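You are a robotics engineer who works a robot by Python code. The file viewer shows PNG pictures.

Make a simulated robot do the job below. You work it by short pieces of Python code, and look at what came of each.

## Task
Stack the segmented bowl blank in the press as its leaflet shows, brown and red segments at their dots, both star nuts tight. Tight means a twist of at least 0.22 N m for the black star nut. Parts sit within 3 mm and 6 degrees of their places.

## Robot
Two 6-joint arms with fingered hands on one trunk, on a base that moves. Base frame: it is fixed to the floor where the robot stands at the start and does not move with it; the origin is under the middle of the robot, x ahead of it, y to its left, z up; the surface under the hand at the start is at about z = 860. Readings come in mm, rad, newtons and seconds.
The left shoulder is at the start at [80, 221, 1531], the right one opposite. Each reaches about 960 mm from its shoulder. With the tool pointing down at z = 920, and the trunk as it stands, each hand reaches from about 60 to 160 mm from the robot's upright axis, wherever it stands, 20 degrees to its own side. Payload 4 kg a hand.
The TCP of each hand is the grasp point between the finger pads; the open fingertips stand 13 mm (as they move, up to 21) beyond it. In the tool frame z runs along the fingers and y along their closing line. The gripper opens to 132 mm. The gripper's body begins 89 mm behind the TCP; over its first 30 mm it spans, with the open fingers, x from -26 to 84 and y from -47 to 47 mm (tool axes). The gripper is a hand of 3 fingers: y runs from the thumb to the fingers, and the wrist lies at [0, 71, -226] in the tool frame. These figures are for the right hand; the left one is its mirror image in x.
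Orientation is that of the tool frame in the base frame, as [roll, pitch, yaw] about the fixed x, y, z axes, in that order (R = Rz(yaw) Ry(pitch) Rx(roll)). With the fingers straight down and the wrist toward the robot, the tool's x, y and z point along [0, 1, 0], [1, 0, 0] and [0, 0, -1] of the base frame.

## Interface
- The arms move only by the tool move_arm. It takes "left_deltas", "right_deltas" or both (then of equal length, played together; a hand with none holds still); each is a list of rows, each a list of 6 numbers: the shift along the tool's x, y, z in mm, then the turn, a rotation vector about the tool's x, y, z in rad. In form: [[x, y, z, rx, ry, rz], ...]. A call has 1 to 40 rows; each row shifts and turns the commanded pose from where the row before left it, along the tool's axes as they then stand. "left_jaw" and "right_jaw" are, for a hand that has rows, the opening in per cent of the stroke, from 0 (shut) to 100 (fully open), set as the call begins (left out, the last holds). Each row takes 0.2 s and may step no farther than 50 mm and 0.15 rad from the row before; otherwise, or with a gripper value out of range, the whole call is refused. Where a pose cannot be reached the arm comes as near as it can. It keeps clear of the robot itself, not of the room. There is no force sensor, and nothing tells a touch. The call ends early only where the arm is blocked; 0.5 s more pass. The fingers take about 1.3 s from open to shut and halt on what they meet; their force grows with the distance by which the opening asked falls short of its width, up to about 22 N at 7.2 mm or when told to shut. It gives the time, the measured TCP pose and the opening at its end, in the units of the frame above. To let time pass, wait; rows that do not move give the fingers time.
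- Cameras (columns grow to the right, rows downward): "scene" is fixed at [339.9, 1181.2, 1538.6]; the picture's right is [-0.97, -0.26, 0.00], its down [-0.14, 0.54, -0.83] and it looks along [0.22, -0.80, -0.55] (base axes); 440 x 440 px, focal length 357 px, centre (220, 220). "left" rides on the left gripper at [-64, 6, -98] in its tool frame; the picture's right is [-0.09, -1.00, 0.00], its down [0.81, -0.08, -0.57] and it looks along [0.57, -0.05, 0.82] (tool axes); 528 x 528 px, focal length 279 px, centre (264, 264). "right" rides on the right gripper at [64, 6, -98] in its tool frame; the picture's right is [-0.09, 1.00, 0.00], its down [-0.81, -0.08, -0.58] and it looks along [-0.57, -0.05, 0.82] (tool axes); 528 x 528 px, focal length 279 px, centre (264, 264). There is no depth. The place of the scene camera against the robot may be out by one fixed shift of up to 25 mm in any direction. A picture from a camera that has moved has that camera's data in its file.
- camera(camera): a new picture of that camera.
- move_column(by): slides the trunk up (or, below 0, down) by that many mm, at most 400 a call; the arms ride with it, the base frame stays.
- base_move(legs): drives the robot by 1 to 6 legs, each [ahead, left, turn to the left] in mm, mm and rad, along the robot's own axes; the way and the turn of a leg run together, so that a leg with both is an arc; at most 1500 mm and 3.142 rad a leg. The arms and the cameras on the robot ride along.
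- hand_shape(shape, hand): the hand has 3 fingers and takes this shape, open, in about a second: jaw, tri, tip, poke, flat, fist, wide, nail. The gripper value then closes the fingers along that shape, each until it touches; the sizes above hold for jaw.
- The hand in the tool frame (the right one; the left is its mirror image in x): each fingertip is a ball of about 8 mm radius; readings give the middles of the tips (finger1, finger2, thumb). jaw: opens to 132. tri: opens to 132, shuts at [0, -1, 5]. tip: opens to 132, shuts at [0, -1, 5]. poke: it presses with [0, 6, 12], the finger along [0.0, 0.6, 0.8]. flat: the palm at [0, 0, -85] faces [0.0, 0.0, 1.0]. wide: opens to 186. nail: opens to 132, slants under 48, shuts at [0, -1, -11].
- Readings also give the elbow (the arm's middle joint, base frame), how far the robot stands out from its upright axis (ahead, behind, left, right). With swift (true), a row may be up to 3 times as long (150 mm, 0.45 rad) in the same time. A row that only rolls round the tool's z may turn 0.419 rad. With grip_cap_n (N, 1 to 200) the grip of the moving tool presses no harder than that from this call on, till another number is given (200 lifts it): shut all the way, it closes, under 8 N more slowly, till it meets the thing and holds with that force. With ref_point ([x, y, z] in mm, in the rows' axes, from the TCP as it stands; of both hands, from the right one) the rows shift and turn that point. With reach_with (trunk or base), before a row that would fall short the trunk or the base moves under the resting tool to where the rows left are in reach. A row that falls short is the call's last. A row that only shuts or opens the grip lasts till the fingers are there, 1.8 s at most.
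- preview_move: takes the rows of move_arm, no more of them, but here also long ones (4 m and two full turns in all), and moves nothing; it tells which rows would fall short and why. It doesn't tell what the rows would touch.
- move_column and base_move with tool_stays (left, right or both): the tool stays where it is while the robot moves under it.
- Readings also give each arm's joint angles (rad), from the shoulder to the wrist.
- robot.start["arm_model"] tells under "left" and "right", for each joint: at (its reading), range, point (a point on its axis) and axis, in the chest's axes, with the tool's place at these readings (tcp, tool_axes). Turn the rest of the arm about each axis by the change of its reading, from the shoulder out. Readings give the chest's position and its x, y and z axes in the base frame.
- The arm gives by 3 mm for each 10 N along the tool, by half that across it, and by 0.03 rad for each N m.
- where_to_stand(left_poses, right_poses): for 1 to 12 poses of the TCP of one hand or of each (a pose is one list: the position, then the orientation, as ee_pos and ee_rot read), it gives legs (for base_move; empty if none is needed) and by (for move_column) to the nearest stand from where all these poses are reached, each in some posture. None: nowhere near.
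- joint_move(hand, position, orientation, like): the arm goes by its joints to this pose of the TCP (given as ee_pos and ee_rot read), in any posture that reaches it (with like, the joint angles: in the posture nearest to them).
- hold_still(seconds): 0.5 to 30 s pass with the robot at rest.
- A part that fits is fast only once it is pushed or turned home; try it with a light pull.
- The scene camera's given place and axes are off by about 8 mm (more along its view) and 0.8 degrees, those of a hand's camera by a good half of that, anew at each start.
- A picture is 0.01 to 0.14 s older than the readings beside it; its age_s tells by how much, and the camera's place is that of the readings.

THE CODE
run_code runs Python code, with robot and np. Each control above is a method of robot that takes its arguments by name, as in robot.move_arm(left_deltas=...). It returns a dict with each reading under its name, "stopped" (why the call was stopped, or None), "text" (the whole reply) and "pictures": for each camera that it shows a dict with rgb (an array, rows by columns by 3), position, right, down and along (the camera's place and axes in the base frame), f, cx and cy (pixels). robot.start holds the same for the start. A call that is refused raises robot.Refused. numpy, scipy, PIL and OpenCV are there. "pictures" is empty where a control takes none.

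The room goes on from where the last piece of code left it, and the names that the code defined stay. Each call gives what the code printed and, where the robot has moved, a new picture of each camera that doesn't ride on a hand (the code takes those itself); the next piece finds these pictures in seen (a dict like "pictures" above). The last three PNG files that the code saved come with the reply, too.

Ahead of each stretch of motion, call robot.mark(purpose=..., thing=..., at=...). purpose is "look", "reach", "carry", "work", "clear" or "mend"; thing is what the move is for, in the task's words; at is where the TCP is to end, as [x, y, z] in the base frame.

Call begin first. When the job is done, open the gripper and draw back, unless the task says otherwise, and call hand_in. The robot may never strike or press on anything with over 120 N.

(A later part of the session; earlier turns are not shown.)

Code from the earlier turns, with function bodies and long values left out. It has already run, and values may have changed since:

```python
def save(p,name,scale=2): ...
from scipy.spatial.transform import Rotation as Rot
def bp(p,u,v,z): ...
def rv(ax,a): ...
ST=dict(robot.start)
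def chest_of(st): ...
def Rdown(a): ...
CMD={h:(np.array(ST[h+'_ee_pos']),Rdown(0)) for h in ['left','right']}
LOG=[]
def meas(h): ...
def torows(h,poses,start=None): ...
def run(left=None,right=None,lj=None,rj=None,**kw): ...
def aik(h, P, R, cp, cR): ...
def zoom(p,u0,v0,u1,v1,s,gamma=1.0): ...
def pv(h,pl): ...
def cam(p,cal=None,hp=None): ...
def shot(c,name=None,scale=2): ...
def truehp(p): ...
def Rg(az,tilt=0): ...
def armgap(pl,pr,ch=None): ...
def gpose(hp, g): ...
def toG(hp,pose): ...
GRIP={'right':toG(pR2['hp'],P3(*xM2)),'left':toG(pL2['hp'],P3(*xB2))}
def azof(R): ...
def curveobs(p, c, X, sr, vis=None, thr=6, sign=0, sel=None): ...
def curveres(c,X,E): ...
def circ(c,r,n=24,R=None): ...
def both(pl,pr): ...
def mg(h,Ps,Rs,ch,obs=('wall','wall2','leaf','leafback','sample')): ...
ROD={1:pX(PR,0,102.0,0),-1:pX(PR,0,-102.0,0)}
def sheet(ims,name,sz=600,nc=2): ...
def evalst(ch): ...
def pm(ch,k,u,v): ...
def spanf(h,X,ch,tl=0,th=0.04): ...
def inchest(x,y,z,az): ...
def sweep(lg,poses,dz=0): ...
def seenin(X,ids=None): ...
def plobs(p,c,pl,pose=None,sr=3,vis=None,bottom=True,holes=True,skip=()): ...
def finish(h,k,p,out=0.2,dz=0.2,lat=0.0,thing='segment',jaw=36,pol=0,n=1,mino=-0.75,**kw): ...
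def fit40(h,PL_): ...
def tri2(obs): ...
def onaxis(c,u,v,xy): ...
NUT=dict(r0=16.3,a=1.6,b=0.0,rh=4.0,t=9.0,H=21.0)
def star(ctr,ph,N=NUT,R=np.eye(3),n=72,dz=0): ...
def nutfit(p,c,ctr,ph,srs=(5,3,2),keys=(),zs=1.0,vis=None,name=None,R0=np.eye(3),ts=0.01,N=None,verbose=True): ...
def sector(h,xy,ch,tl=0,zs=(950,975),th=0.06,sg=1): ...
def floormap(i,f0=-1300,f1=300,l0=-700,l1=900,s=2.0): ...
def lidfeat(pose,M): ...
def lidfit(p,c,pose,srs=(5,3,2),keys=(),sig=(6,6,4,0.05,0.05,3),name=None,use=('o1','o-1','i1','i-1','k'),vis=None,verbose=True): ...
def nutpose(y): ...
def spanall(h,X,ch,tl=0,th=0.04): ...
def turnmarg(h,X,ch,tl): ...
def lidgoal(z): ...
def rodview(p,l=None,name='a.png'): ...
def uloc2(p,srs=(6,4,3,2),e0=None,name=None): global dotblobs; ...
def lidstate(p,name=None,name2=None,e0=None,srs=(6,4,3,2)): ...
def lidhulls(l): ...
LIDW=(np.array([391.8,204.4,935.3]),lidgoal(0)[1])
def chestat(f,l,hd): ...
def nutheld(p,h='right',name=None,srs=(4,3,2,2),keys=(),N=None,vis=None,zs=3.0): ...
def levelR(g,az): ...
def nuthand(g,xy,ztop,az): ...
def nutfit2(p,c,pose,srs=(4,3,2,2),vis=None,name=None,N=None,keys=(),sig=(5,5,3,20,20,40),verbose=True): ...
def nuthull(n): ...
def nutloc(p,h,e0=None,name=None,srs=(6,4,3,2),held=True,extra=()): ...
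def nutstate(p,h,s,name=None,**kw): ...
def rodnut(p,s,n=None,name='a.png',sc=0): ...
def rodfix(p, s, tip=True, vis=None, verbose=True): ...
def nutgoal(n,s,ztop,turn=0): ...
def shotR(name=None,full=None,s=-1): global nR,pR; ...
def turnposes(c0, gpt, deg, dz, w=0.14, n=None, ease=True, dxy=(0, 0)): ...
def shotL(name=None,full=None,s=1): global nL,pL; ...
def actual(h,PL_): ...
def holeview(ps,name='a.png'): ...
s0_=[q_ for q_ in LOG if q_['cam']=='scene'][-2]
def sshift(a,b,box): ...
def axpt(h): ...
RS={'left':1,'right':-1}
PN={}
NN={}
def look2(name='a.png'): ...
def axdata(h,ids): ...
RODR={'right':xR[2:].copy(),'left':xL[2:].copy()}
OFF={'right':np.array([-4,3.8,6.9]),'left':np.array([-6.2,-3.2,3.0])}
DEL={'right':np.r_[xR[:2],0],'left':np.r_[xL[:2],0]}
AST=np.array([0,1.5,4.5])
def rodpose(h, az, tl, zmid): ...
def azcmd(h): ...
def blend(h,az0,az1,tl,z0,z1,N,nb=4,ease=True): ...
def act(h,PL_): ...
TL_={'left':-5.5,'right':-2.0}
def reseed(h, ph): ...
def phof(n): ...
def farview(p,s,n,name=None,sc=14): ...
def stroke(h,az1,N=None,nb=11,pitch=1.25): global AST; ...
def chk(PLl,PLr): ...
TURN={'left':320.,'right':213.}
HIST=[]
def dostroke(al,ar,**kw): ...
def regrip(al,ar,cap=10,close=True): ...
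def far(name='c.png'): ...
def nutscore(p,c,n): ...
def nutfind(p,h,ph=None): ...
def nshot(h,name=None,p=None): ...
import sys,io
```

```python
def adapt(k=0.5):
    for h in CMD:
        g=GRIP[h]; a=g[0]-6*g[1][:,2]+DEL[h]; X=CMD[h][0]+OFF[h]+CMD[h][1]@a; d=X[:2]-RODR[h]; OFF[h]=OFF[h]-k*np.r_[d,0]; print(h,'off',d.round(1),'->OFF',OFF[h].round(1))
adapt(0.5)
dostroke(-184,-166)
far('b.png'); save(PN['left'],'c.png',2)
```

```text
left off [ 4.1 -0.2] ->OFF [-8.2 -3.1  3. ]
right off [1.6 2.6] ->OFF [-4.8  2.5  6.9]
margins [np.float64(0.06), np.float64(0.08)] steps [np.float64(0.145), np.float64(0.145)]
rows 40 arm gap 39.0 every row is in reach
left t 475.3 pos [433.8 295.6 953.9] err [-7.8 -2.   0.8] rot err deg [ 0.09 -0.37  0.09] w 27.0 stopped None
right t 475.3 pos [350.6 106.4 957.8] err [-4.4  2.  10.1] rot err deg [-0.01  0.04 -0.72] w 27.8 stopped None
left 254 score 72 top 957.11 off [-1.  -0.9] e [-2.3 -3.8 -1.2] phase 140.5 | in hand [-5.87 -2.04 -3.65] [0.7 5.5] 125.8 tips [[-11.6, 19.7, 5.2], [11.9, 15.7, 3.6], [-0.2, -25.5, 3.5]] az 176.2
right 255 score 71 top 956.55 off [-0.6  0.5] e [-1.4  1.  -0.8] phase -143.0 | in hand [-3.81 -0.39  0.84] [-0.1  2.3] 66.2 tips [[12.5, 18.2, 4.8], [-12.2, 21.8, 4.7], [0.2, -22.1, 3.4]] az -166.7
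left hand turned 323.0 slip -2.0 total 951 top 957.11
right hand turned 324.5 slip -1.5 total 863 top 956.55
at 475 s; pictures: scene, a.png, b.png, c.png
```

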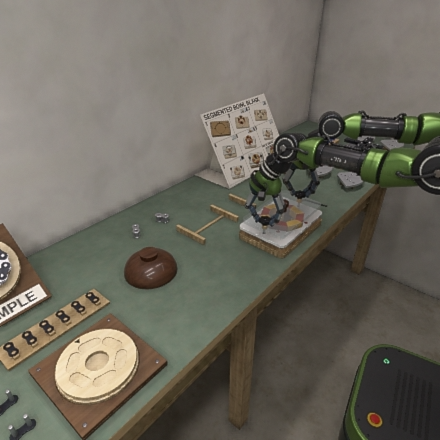

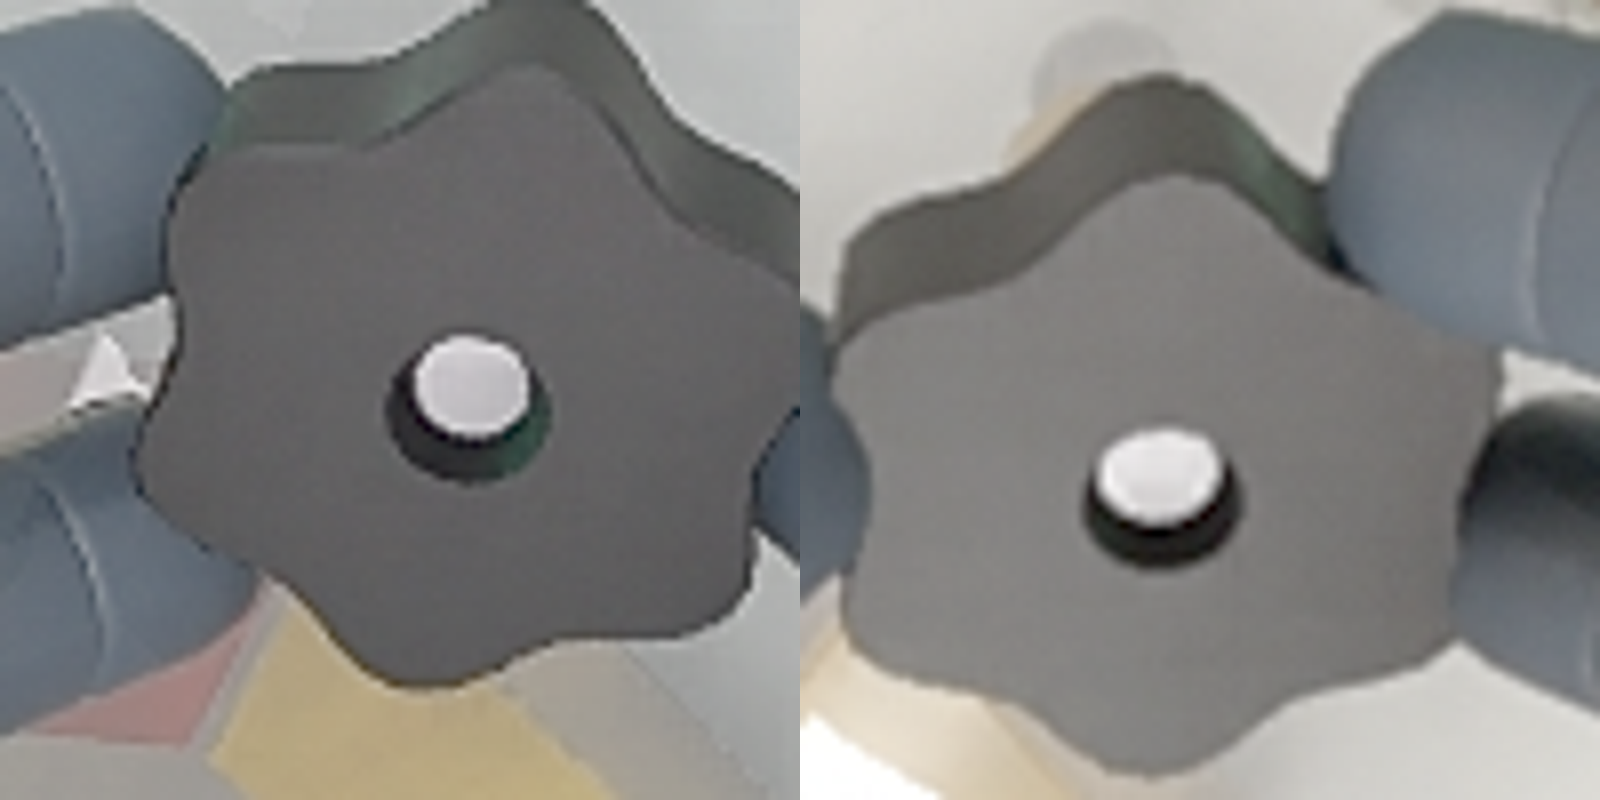

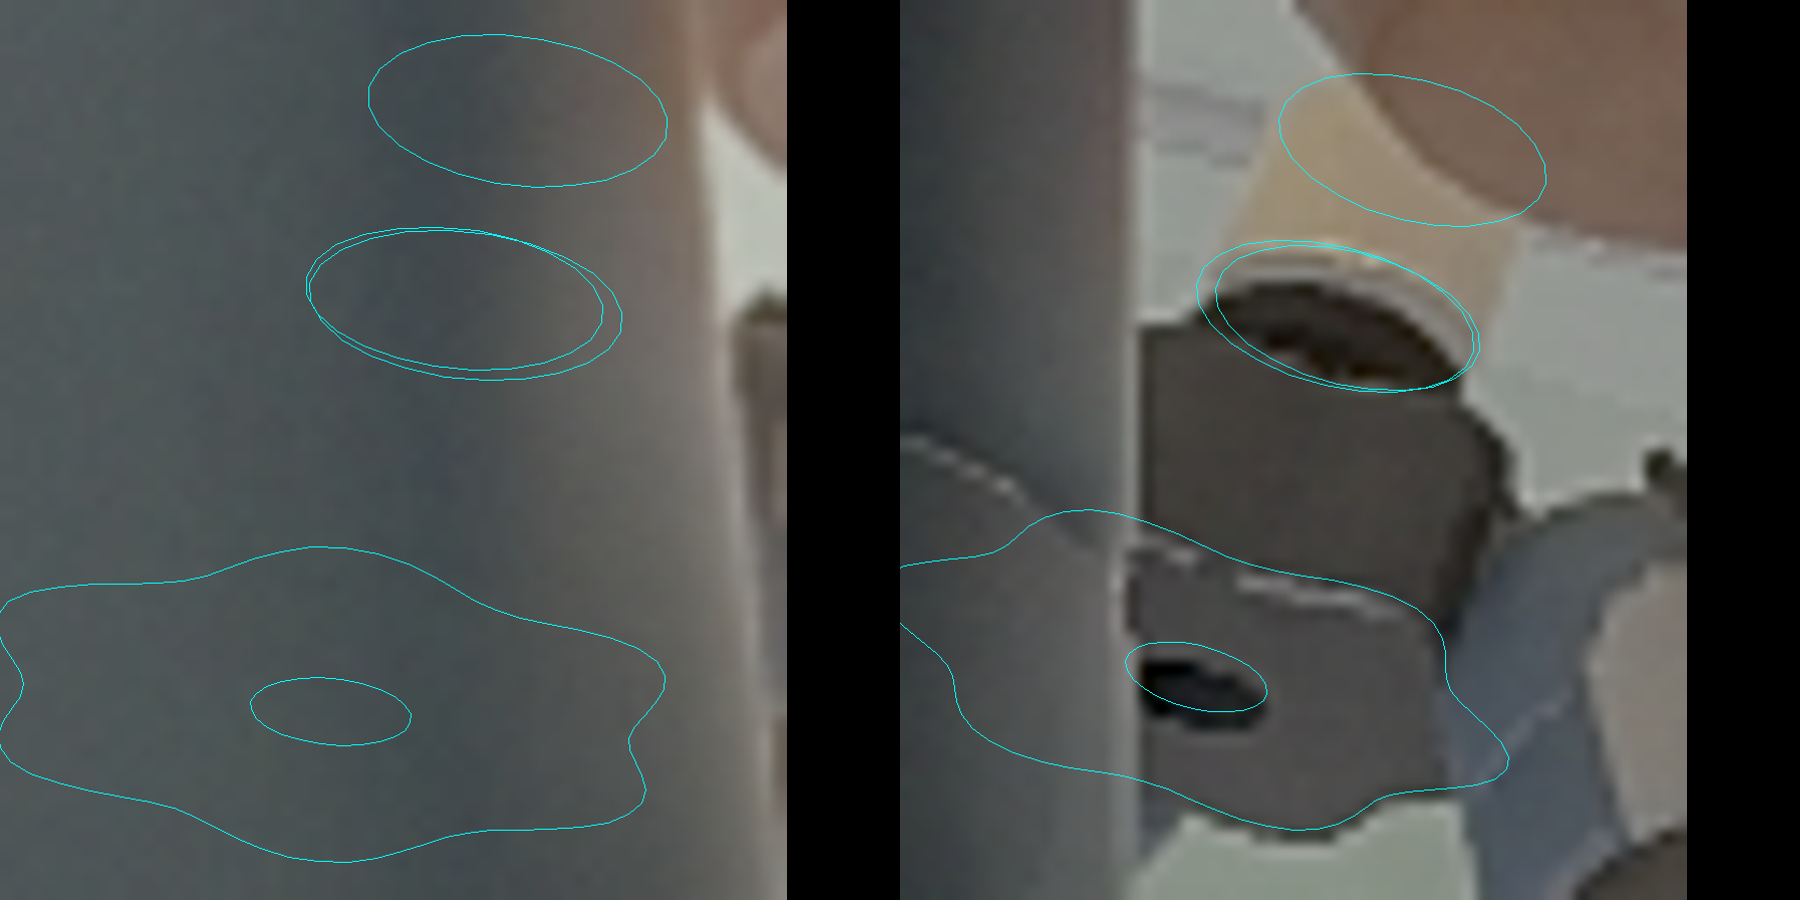

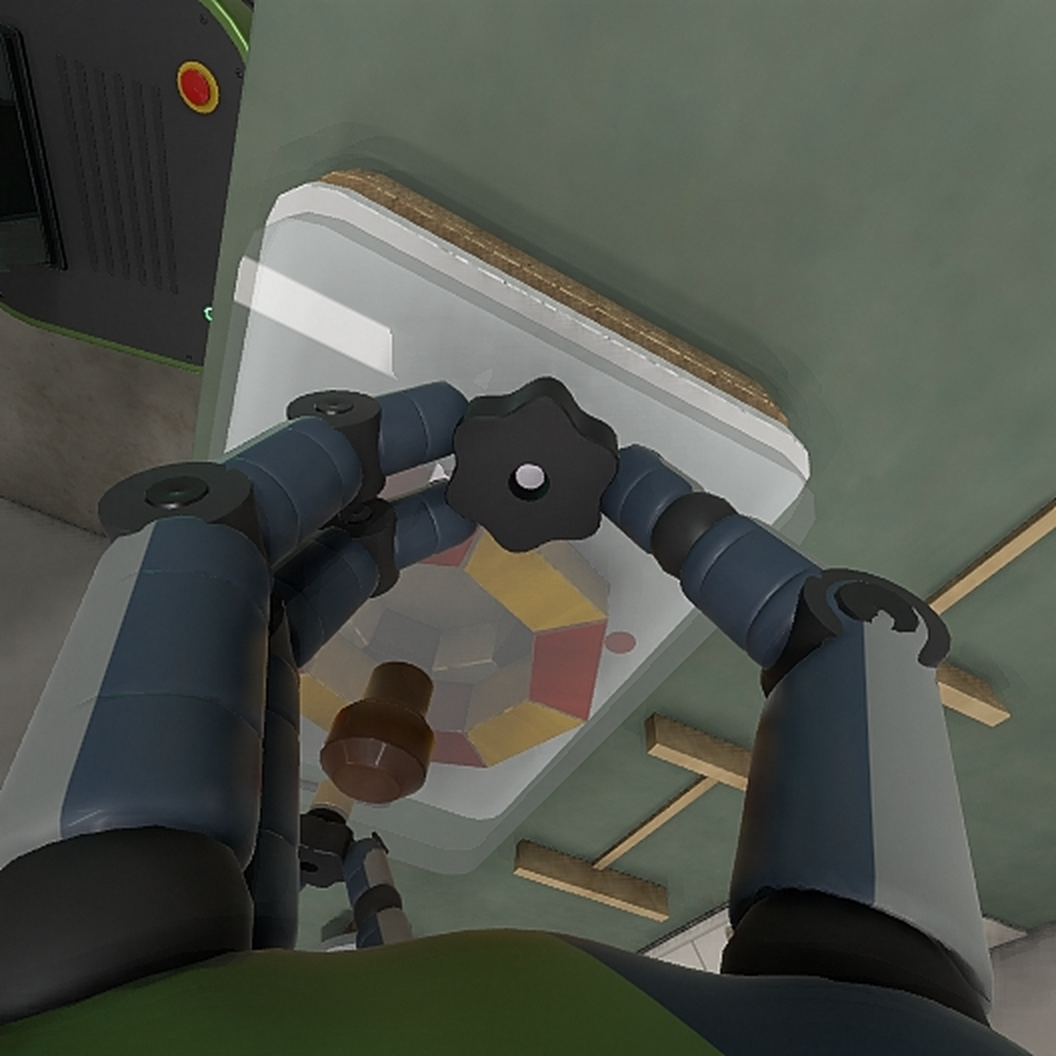

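```python
OFFS={h:OFF[h].copy() for h in OFF}
OFF['left']=np.array([-9.8,-3.2,3.0]); OFF['right']=np.array([-5.4,1.5,6.9])
regrip(140,158)
OFF={h:OFFS[h].copy() for h in OFFS}
```

```text
margins [np.float64(0.1), np.float64(0.07)] steps [np.float64(0.149), np.float64(0.149)]
rows 40 arm gap 39.0 every row is in reach
STOPPED t: 481.2
left_ee_pos: [439.8, 309.9, 955.1]
left_ee_rot: [3.048, -0.07, 1.297]
left_gripper_width: 48.7
left_shape: wide
left_fingertips: [[-11.4, 32.8, 6.0], [11.7, 32.7, 4.7], [-0.2, -33.1, 4.3]]
left_joint angles: [-0.119, 0.698, 0.0, 0.583, 0.0, -1.883, 0.115]
left_elbow: [184.5, 400.5, 1321.9]
right_ee_pos: [344.4, 102.8, 957.7]
right_ee_rot: [3.102, -0.011, 1.617]
right_gripper_width: 53.1
right_shape: jaw
right_fingertips: [[12.2, 35.1, 4.7], [-12.1, 35.4, 6.4], [-0.3, -34.1, 3.6]]
right_joint angles: [-0.312, 0.674, 0.0, 0.632, 0.017, -1.963, 0.012]
right_elbow: [86.6, 84.6, 1312.8]
left joints allow a turn about the tool's z of: [3.142, -2.793]
right joints allow a turn about the tool's z of: [2.967, -2.967]
trunk travel left (down, up): [-837.0, 3.0]
robot x, y, heading: [-200.3, 305.8, -0.247]
stands out: [726.0, 290.0, 294.0, 317.0]
chest position: [-197.2, 298.3, 1584.0]
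chest axes: [[0.9689, -0.2474, -0.0037], [0.2474, 0.9689, 0.004], [0.0026, -0.0047, 1.0]]
stopped in row 23 (left hand): the arm was blocked; the commanded pose is now the measured one
left t 481.2 pos [439.8 309.9 955.1] err [-6.1 11.   0.6] rot err deg [   2.43    5.02 -155.6 ] w 48.7 stopped stopped in row 23 (left hand): the arm was blocked; the commanded pose is now the measured one
right t 481.2 pos [344.4 102.8 957.7] err [-11.   -4.7  11.7] rot err deg [   0.51    0.8  -155.35] w 53.1 stopped stopped in row 23 (left hand): the arm was blocked; the commanded pose is now the measured one
left 256 score 10 top 956.55 off [ 3.2 10.5] e [ 1.8 -0.8 -0.4] phase -39.3 | in hand [-3.59 -2.07 -3.33] [3.8 5.5] 114.5 tips [[-11.4, 32.8, 6.0], [11.7, 32.7, 4.7], [-0.2, -33.1, 4.3]] az -15.8
right 257 score 22 top 958.07 off [-3.2 -8.3] e [ 0.4 -0.2 -1. ] phase 36.6 | in hand [ 1.66  0.48 -0.88] [0.8 2.5] 56.1 tips [[12.2, 35.1, 4.7], [-12.1, 35.4, 6.4], [-0.3, -34.1, 3.6]] az 2.6
left t 484.6 pos [442.6 323.7 953. ] err [-3.3 24.8 -1.5] rot err deg [   2.11    3.81 -154.49] w 3.0 stopped None
right t 484.6 pos [348.3 113.6 958.7] err [-7.1  6.1 12.7] rot err deg [   0.17    0.21 -154.72] w 29.4 stopped None
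left 258 score 17 top 953.77 off [ 9.7 19.8] e [ 7.7 -3.5 -2. ] phase -13.3 | in hand [-4.6  -5.9  -4.04] [3.3 5. ] 88.9 tips [[-12.0, 17.0, 4.6], [11.3, 5.3, 4.0], [0.5, -2.2, 1.2]] az -14.6
right 259 score 75 top 956.93 off [-0.6 -0.2] e [ 1.5  1.6 -0.1] phase 35.8 | in hand [-3.72 -2.13  1.26] [-0.6  2.5] 57.3 tips [[12.2, 17.9, 4.7], [-11.7, 22.6, 5.3], [0.6, -24.2, 3.5]] az 3.2
at 485 s; pictures: scene, b.png, c.png, a.png
```

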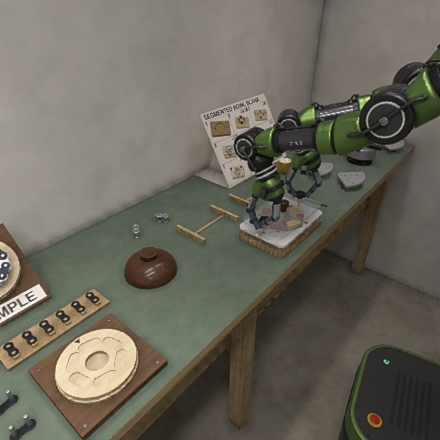

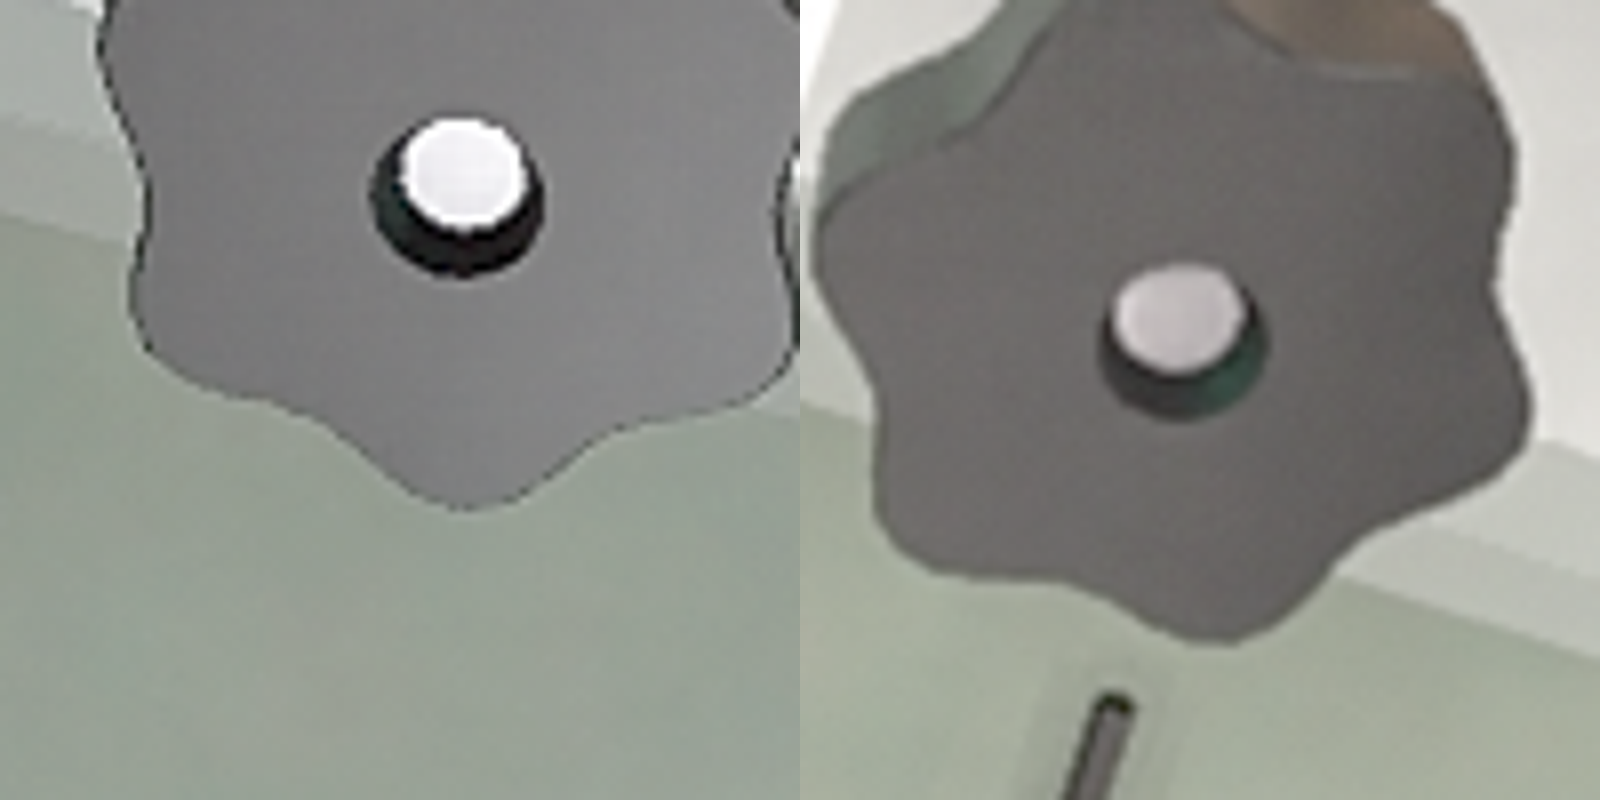

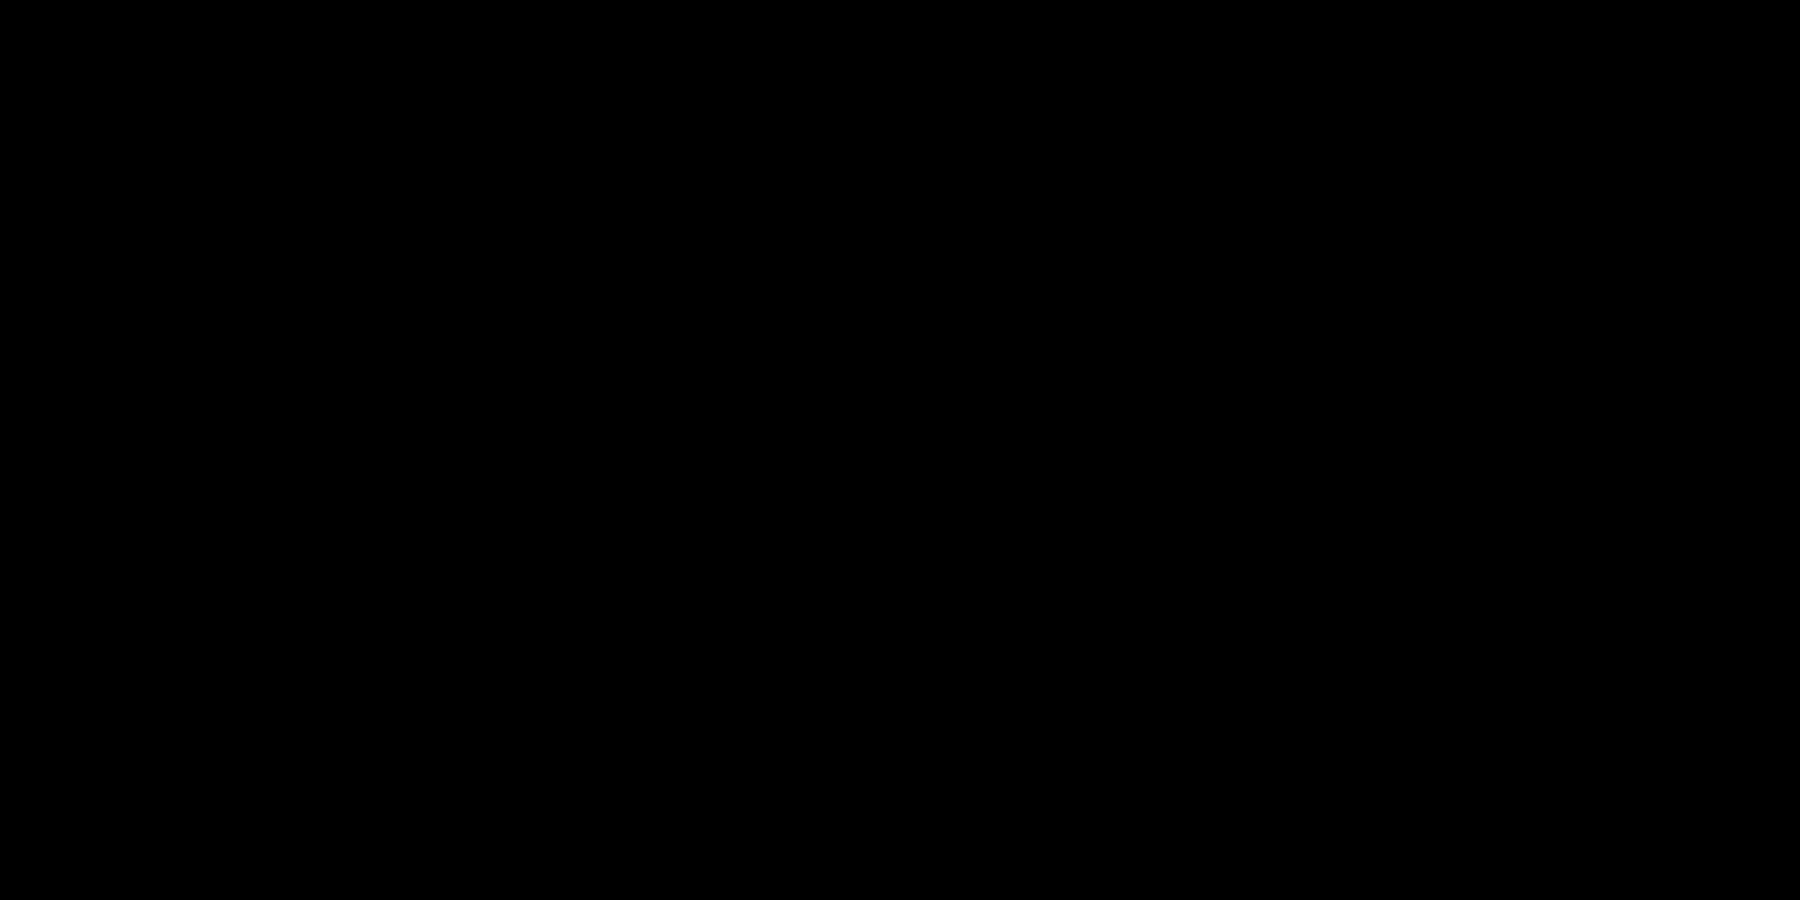

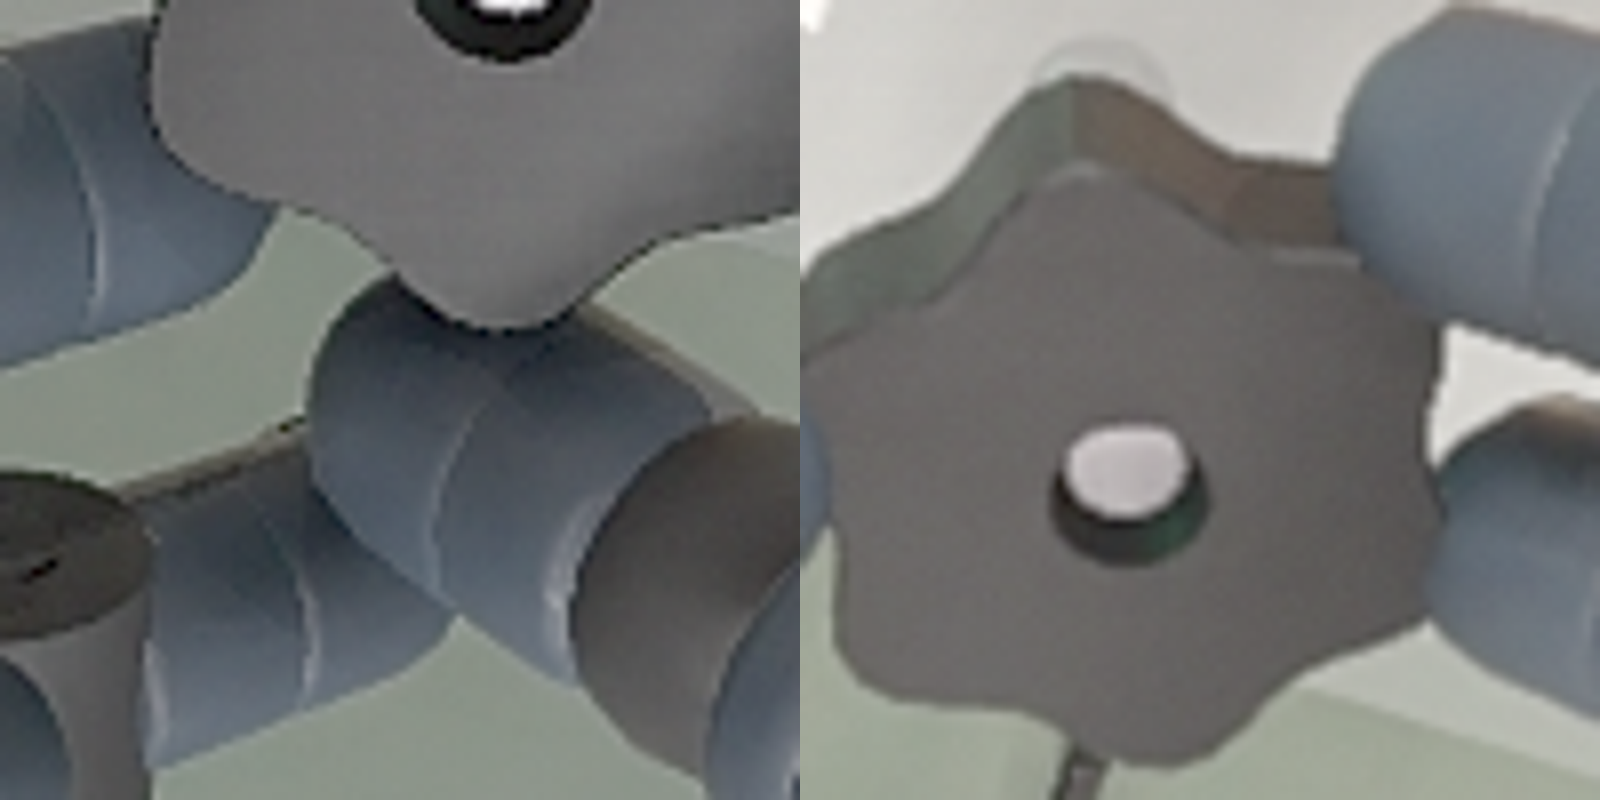

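```python
for h in CMD: print(h,meas(h)[0],azof(meas(h)[1]),ST[h+'_fingertips'],ST[h+'_joint angles'])
print(ST['robot x, y, heading'],ST['chest position'],ST['chest axes'])
sN=shot('scene')
for nm,box in (('corner near',(268,243,300,260)),('corner left',(234,226,250,246)),('right',(308,216,328,236)),('bowl',(120,245,180,290))): print(nm,sshift(s0_,sN,box))
sheet([zoom(s0_,225,170,335,270,8,1),zoom(sN,225,170,335,270,8,1)],'a.png',880,2)
pL=shot('left','b.png'); pR=shot('right','c.png')
```

```text
left [442.6 323.7 953. ] -14.69538955399579 [[-12.0, 17.0, 4.6], [11.3, 5.3, 4.0], [0.5, -2.2, 1.2]] [-0.106, 0.695, 0.0, 0.588, 0.01, -1.883, 0.117]
right [348.3 113.6 958.7] 3.2743837870499948 [[12.2, 17.9, 4.7], [-11.7, 22.6, 5.3], [0.6, -24.2, 3.5]] [-0.319, 0.668, 0.0, 0.644, 0.016, -1.969, 0.019]
[-199.2, 305.9, -0.243] [-192.8, 306.7, 1584.5] [[0.9702, -0.2423, -0.0045], [0.2423, 0.9702, -0.001], [0.0046, -0.0001, 1.0]]
corner near (0.992, array([-0.06,  0.09], dtype=float32))
corner left (0.969, array([-0.23,  0.09], dtype=float32))
right (0.936, array([-0.18,  0.35], dtype=float32))
bowl (0.999, array([-0.01,  0.01], dtype=float32))
at 485 s; pictures: a.png, b.png, c.png
```

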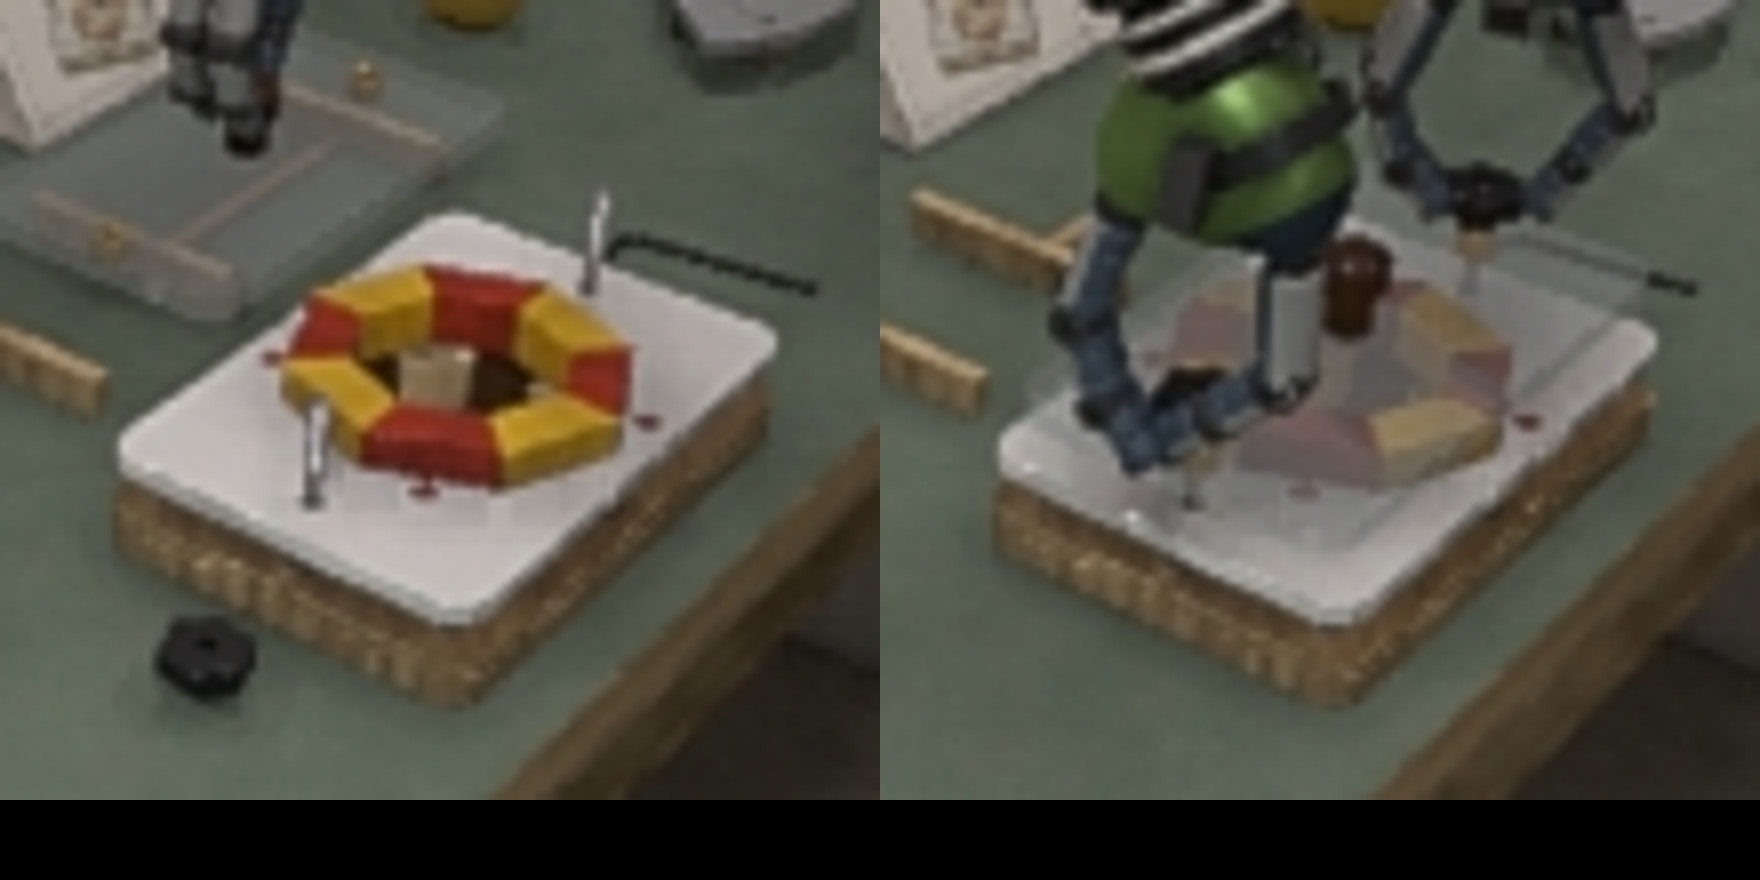

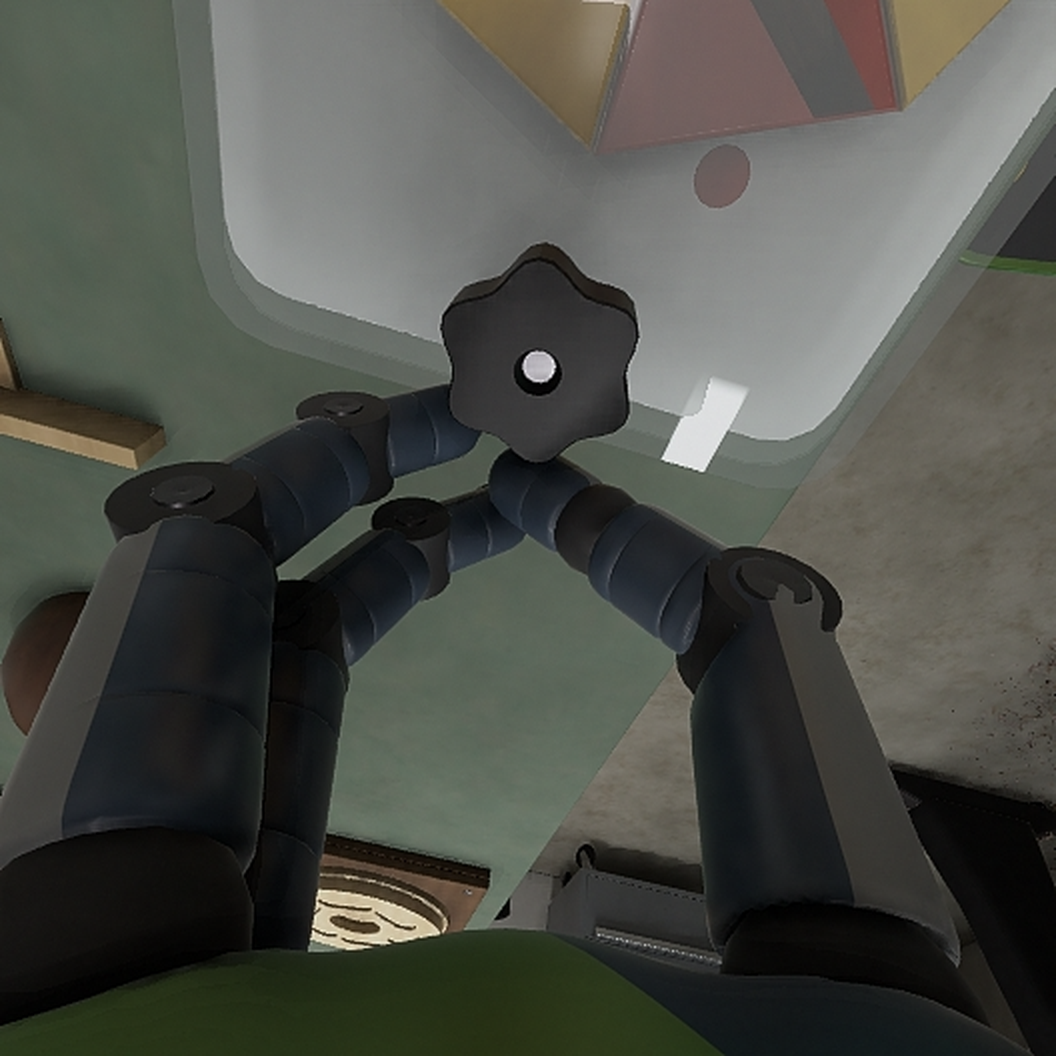

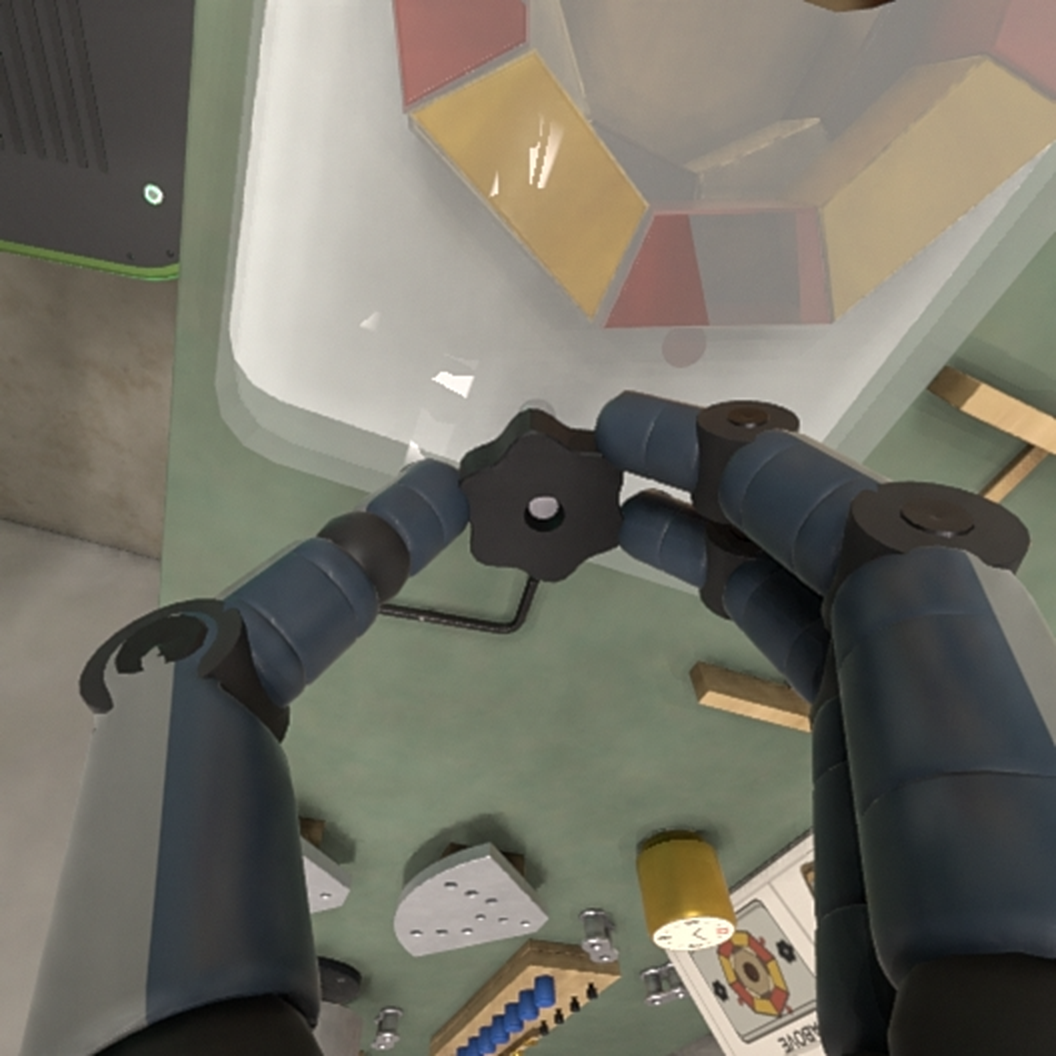

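```python
for h,p in (('left',pL),('right',pR)):
    m=meas(h); R=(Rot.from_matrix([m[1],p['hp'][1]]).mean()).as_matrix(); CMD[h]=((m[0]+p['hp'][0]+LOG[258 if h=='left' else 259]['hp'][0])/3,R); OFF[h]=np.zeros(3); p['cmd']=CMD[h]; print(h,CMD[h][0].round(1),np.degrees(Rot.from_matrix(Rdown(azof(R)).T@R).as_rotvec()).round(2))
def seedat(p,h,uv,ph):
    X=bp(cam(p),uv[0],uv[1],957.3); GRIP[h]=toG(p['hp'],(X,rv([0,0,1],np.radians(ph))))
seedat(pL,'left',(268.5,186),140.5); nshot('left','a.png',p=pL); nshot('right',p=pR)
q_=LOG[256]; save(q_,'b.png',2)
keep=(GRIP['left'],PN['left'],NN['left']); seedat(q_,'left',(263,214),140.5); nshot('left',p=q_); hp=truehp(q_); T=hp[0]+np.array(q_['st']['left_fingertips'])@hp[1].T
print('tips in lid frame at the stop',((T-LIDW[0])@LIDW[1]).round(1)); GRIP['left'],PN['left'],NN['left']=keep
hp=truehp(pL); T=hp[0]+np.array(ST['left_fingertips'])@hp[1].T; print('now',((T-LIDW[0])@LIDW[1]).round(1))
th=hp[0]+hp[1]@[0,-33,4.3]; print('open thumb at the present pose',((th-LIDW[0])@LIDW[1]).round(1))
```

```text
left [443.5 323.7 952.7] [-5.62  3.17 -0.  ]
right [348.8 113.9 958.5] [-2.12  0.19  0.  ]
left 261 score 63 top 957.53 off [-0.3  0.7] e [0.1 3.5 0.1] phase 140.4 | in hand [-30.39  -1.47  -6.69] [4.3 6. ] -64.8 tips [[-12.0, 17.0, 4.6], [11.3, 5.3, 4.0], [0.5, -2.2, 1.2]] az -14.6
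right 262 score 74 top 956.85 off [-0.6 -0.2] e [ 1.5  1.6 -0.1] phase 35.7 | in hand [-3.76 -2.14  1.31] [-0.5  2.5] 57.4 tips [[12.2, 17.9, 4.7], [-11.7, 22.6, 5.3], [0.6, -24.2, 3.5]] az 3.2
left 256 score 71 top 957.5 off [-0.3  0.6] e [0.9 3.7 0.1] phase 140.1 | in hand [-18.13  -0.53  -4.62] [5.  5.5] -65.8 tips [[-11.4, 32.8, 6.0], [11.7, 32.7, 4.7], [-0.2, -33.1, 4.3]] az -15.8
tips in lid frame at the stop [[ 32.2 115.2  15.3]
 [ 28.4 137.9  18.2]
 [-34.5 116.2  11.5]]
now [[ 15.3 124.8  13.8]
 [ -0.4 145.6  14.5]
 [ -6.1 133.5  16. ]]
open thumb at the present pose [-35.9 127.9   9.9]
at 485 s; pictures: a.png, b.png
```

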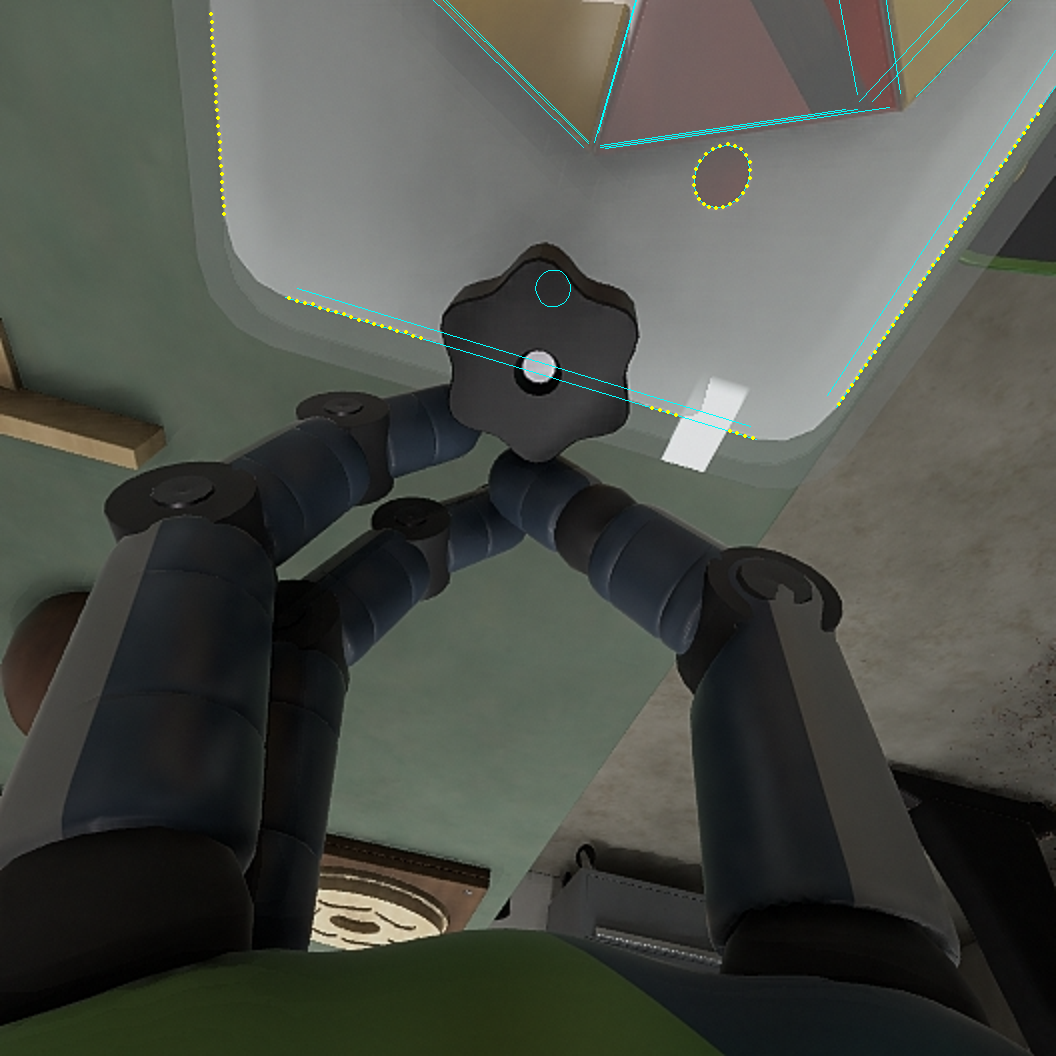

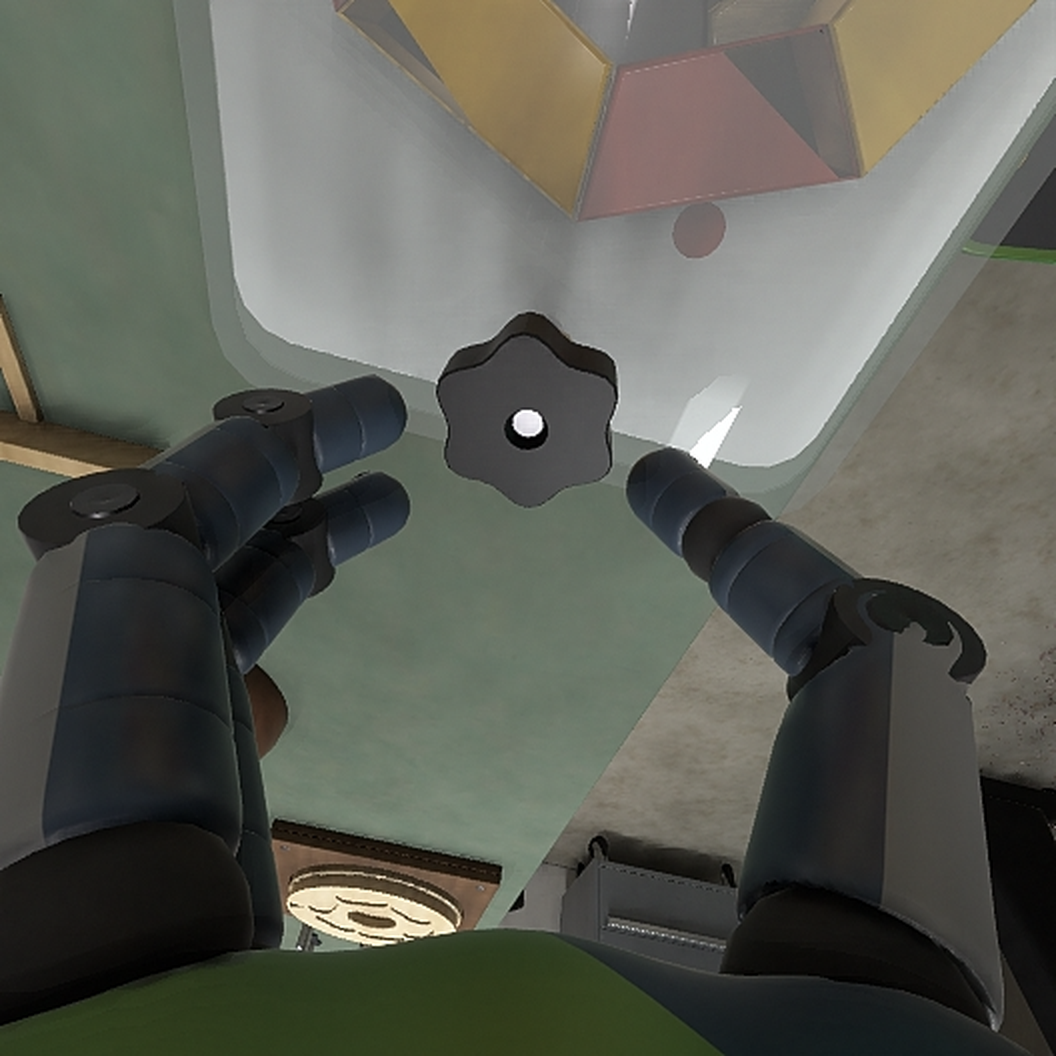

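```python
ch=chest_of(ST); ch=(np.array([-197.5,307,1585.]),ch[1])
for tl in (0,-1,-2,-3):
    ok=[]
    for az in range(150,-205,-5):
        P,R=rodpose('left',az,tl,950); Q,m=aik('left',P,R,*ch); ok.append((az,m[0]>0.06))
    print(tl,[a for a,o in ok if not o])
for tl in (0,-1,-2):
    m=[(az,round(float(aik('right',*rodpose('right',az,tl,950.5),*ch)[1][0]),2)) for az in range(40,-40,-10)]; print(tl,m)
```

```text
0 [30, 25, 20, 15, 10, 5, 0, -5, -10, -15, -20, -25, -30, -35, -40, -45, -50, -55, -60, -65, -70, -75, -195, -200]
-1 [30, 25, 20, 15, 10, 5, 0, -5, -10, -15, -20, -25, -30, -35, -40, -45, -50, -55, -60, -65, -70, -195, -200]
-2 [25, 20, 15, 10, 5, 0, -5, -10, -15, -20, -25, -30, -35, -40, -45, -50, -55, -60, -65, -70, -195, -200]
-3 [150, 20, 15, 10, 5, 0, -5, -10, -15, -20, -25, -30, -35, -40, -45, -50, -55, -60, -195, -200]
0 [(40, 0.1), (30, 0.02), (20, -0.03), (10, -0.06), (0, -0.07), (-10, -0.05), (-20, 0.0), (-30, 0.07)]
-1 [(40, 0.15), (30, 0.08), (20, 0.03), (10, 0.0), (0, -0.0), (-10, 0.02), (-20, 0.06), (-30, 0.13)]
-2 [(40, 0.15), (30, 0.12), (20, 0.09), (10, 0.07), (0, 0.06), (-10, 0.08), (-20, 0.12), (-30, 0.14)]
at 485 s; pictures: none, as the robot has not moved
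```

```python
def armok(r):
    return not r['stopped']
TL_['left']=-1.0
c0=CMD['left']; a0=azcmd('left'); g=GRIP['left']; atrue=g[0]-6*g[1][:,2]+DEL['left']; Xa=c0[0]+c0[1]@atrue; print('rod by this view',Xa.round(1),'earlier',RODR['left'])
RODR['left']=(RODR['left']+Xa[:2])/2
a=(c0[0]+[0.8,1.8,10],c0[1]); PLl=[a,a]
s0=rodpose('left',a0,-5.6,0); dR=Rot.from_matrix(s0[1].T@c0[1]).as_rotvec(); a_t=a[1].T@(np.r_[RODR['left'],a[0][2]-4.5]-a[0]); print(a_t)
N=9; wt=np.ones(N); wt[0]=wt[-1]=0.5
for f in np.cumsum(wt)/wt.sum():
    k=max(0,1-f*1.25); R=Rg(a0+(-73-a0)*f,-5.6+(TL_['left']+5.6)*f**2)@Rot.from_rotvec(dR*k).as_matrix(); at=a_t*k+AST*(1-k); P=np.r_[RODR['left'],0]-R@at; P[2]=a[0][2]+(959.7-a[0][2])*f**2; PLl.append((P,R))
print([np.round(p_,1) for p_,_ in PLl]); print(mg('left',*map(np.array,zip(*PLl)),chest_of(ST)).round(2),armgap(PLl,[CMD['right']]))
low=[min((P+R@np.array(t))[2] for t in ((0,-37,16),(12,37,16),(-12,37,16))) for P,R in PLl]; print(np.round(low,1))
if pv('left',PLl):
    robot.mark(purpose='mend',thing='black star nut',at=[float(v) for v in PLl[-1][0]])
    r=run(left=PLl,lj=58/1.86)
    reseed('left',140.4); GRIP['left']=(GRIP['left'][0]+[0,0,4],GRIP['left'][1]); nshot('left'); save(PN['left'],'a.png',2)
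```

```text
rod by this view [435.2 296.9 951.8] earlier [434.63  296.987]
[-30.18   -2.225   2.634]
[array([444.3, 325.5, 962.7]), array([444.3, 325.5, 962.7]), array([445.1, 322.7, 962.7]), array([445.7, 317.2, 962.6]), array([445.2, 312. , 962.4]), array([443.6, 307.4, 962.1]), array([441. , 303.4, 961.8]), array([437.6, 300.4, 961.3]), array([434.1, 298.4, 960.7]), array([434.3, 298.4, 960.1]), array([434.4, 298.4, 959.7])]
[0.11 0.11 0.11 0.12 0.1  0.09 0.1  0.11 0.13 0.14 0.15] [63. 63. 60. 55. 51. 48. 38. 28. 18. 10.  5.]
[943.2 943.2 943.2 943.2 943.2 943.2 943.1 943.1 943.1 943.1 943.1]
every row is in reach
left t 487.5 pos [433.8 297.8 960.9] err [-0.6 -0.6  1.2] rot err deg [-0.07  0.22 -0.16] w 57.3 stopped None
left 263 score 78 top 957.23 off [-0.5  0.9] e [ 2.1  1.6 -1.4] phase 140.2 | in hand [-1.34 -0.16  2.77] [0.9 1. ] -123.3 tips [[-11.5, 37.4, 4.8], [11.7, 37.1, 6.1], [0.2, -39.0, 4.4]] az -73.1
at 488 s; pictures: scene, a.png
```

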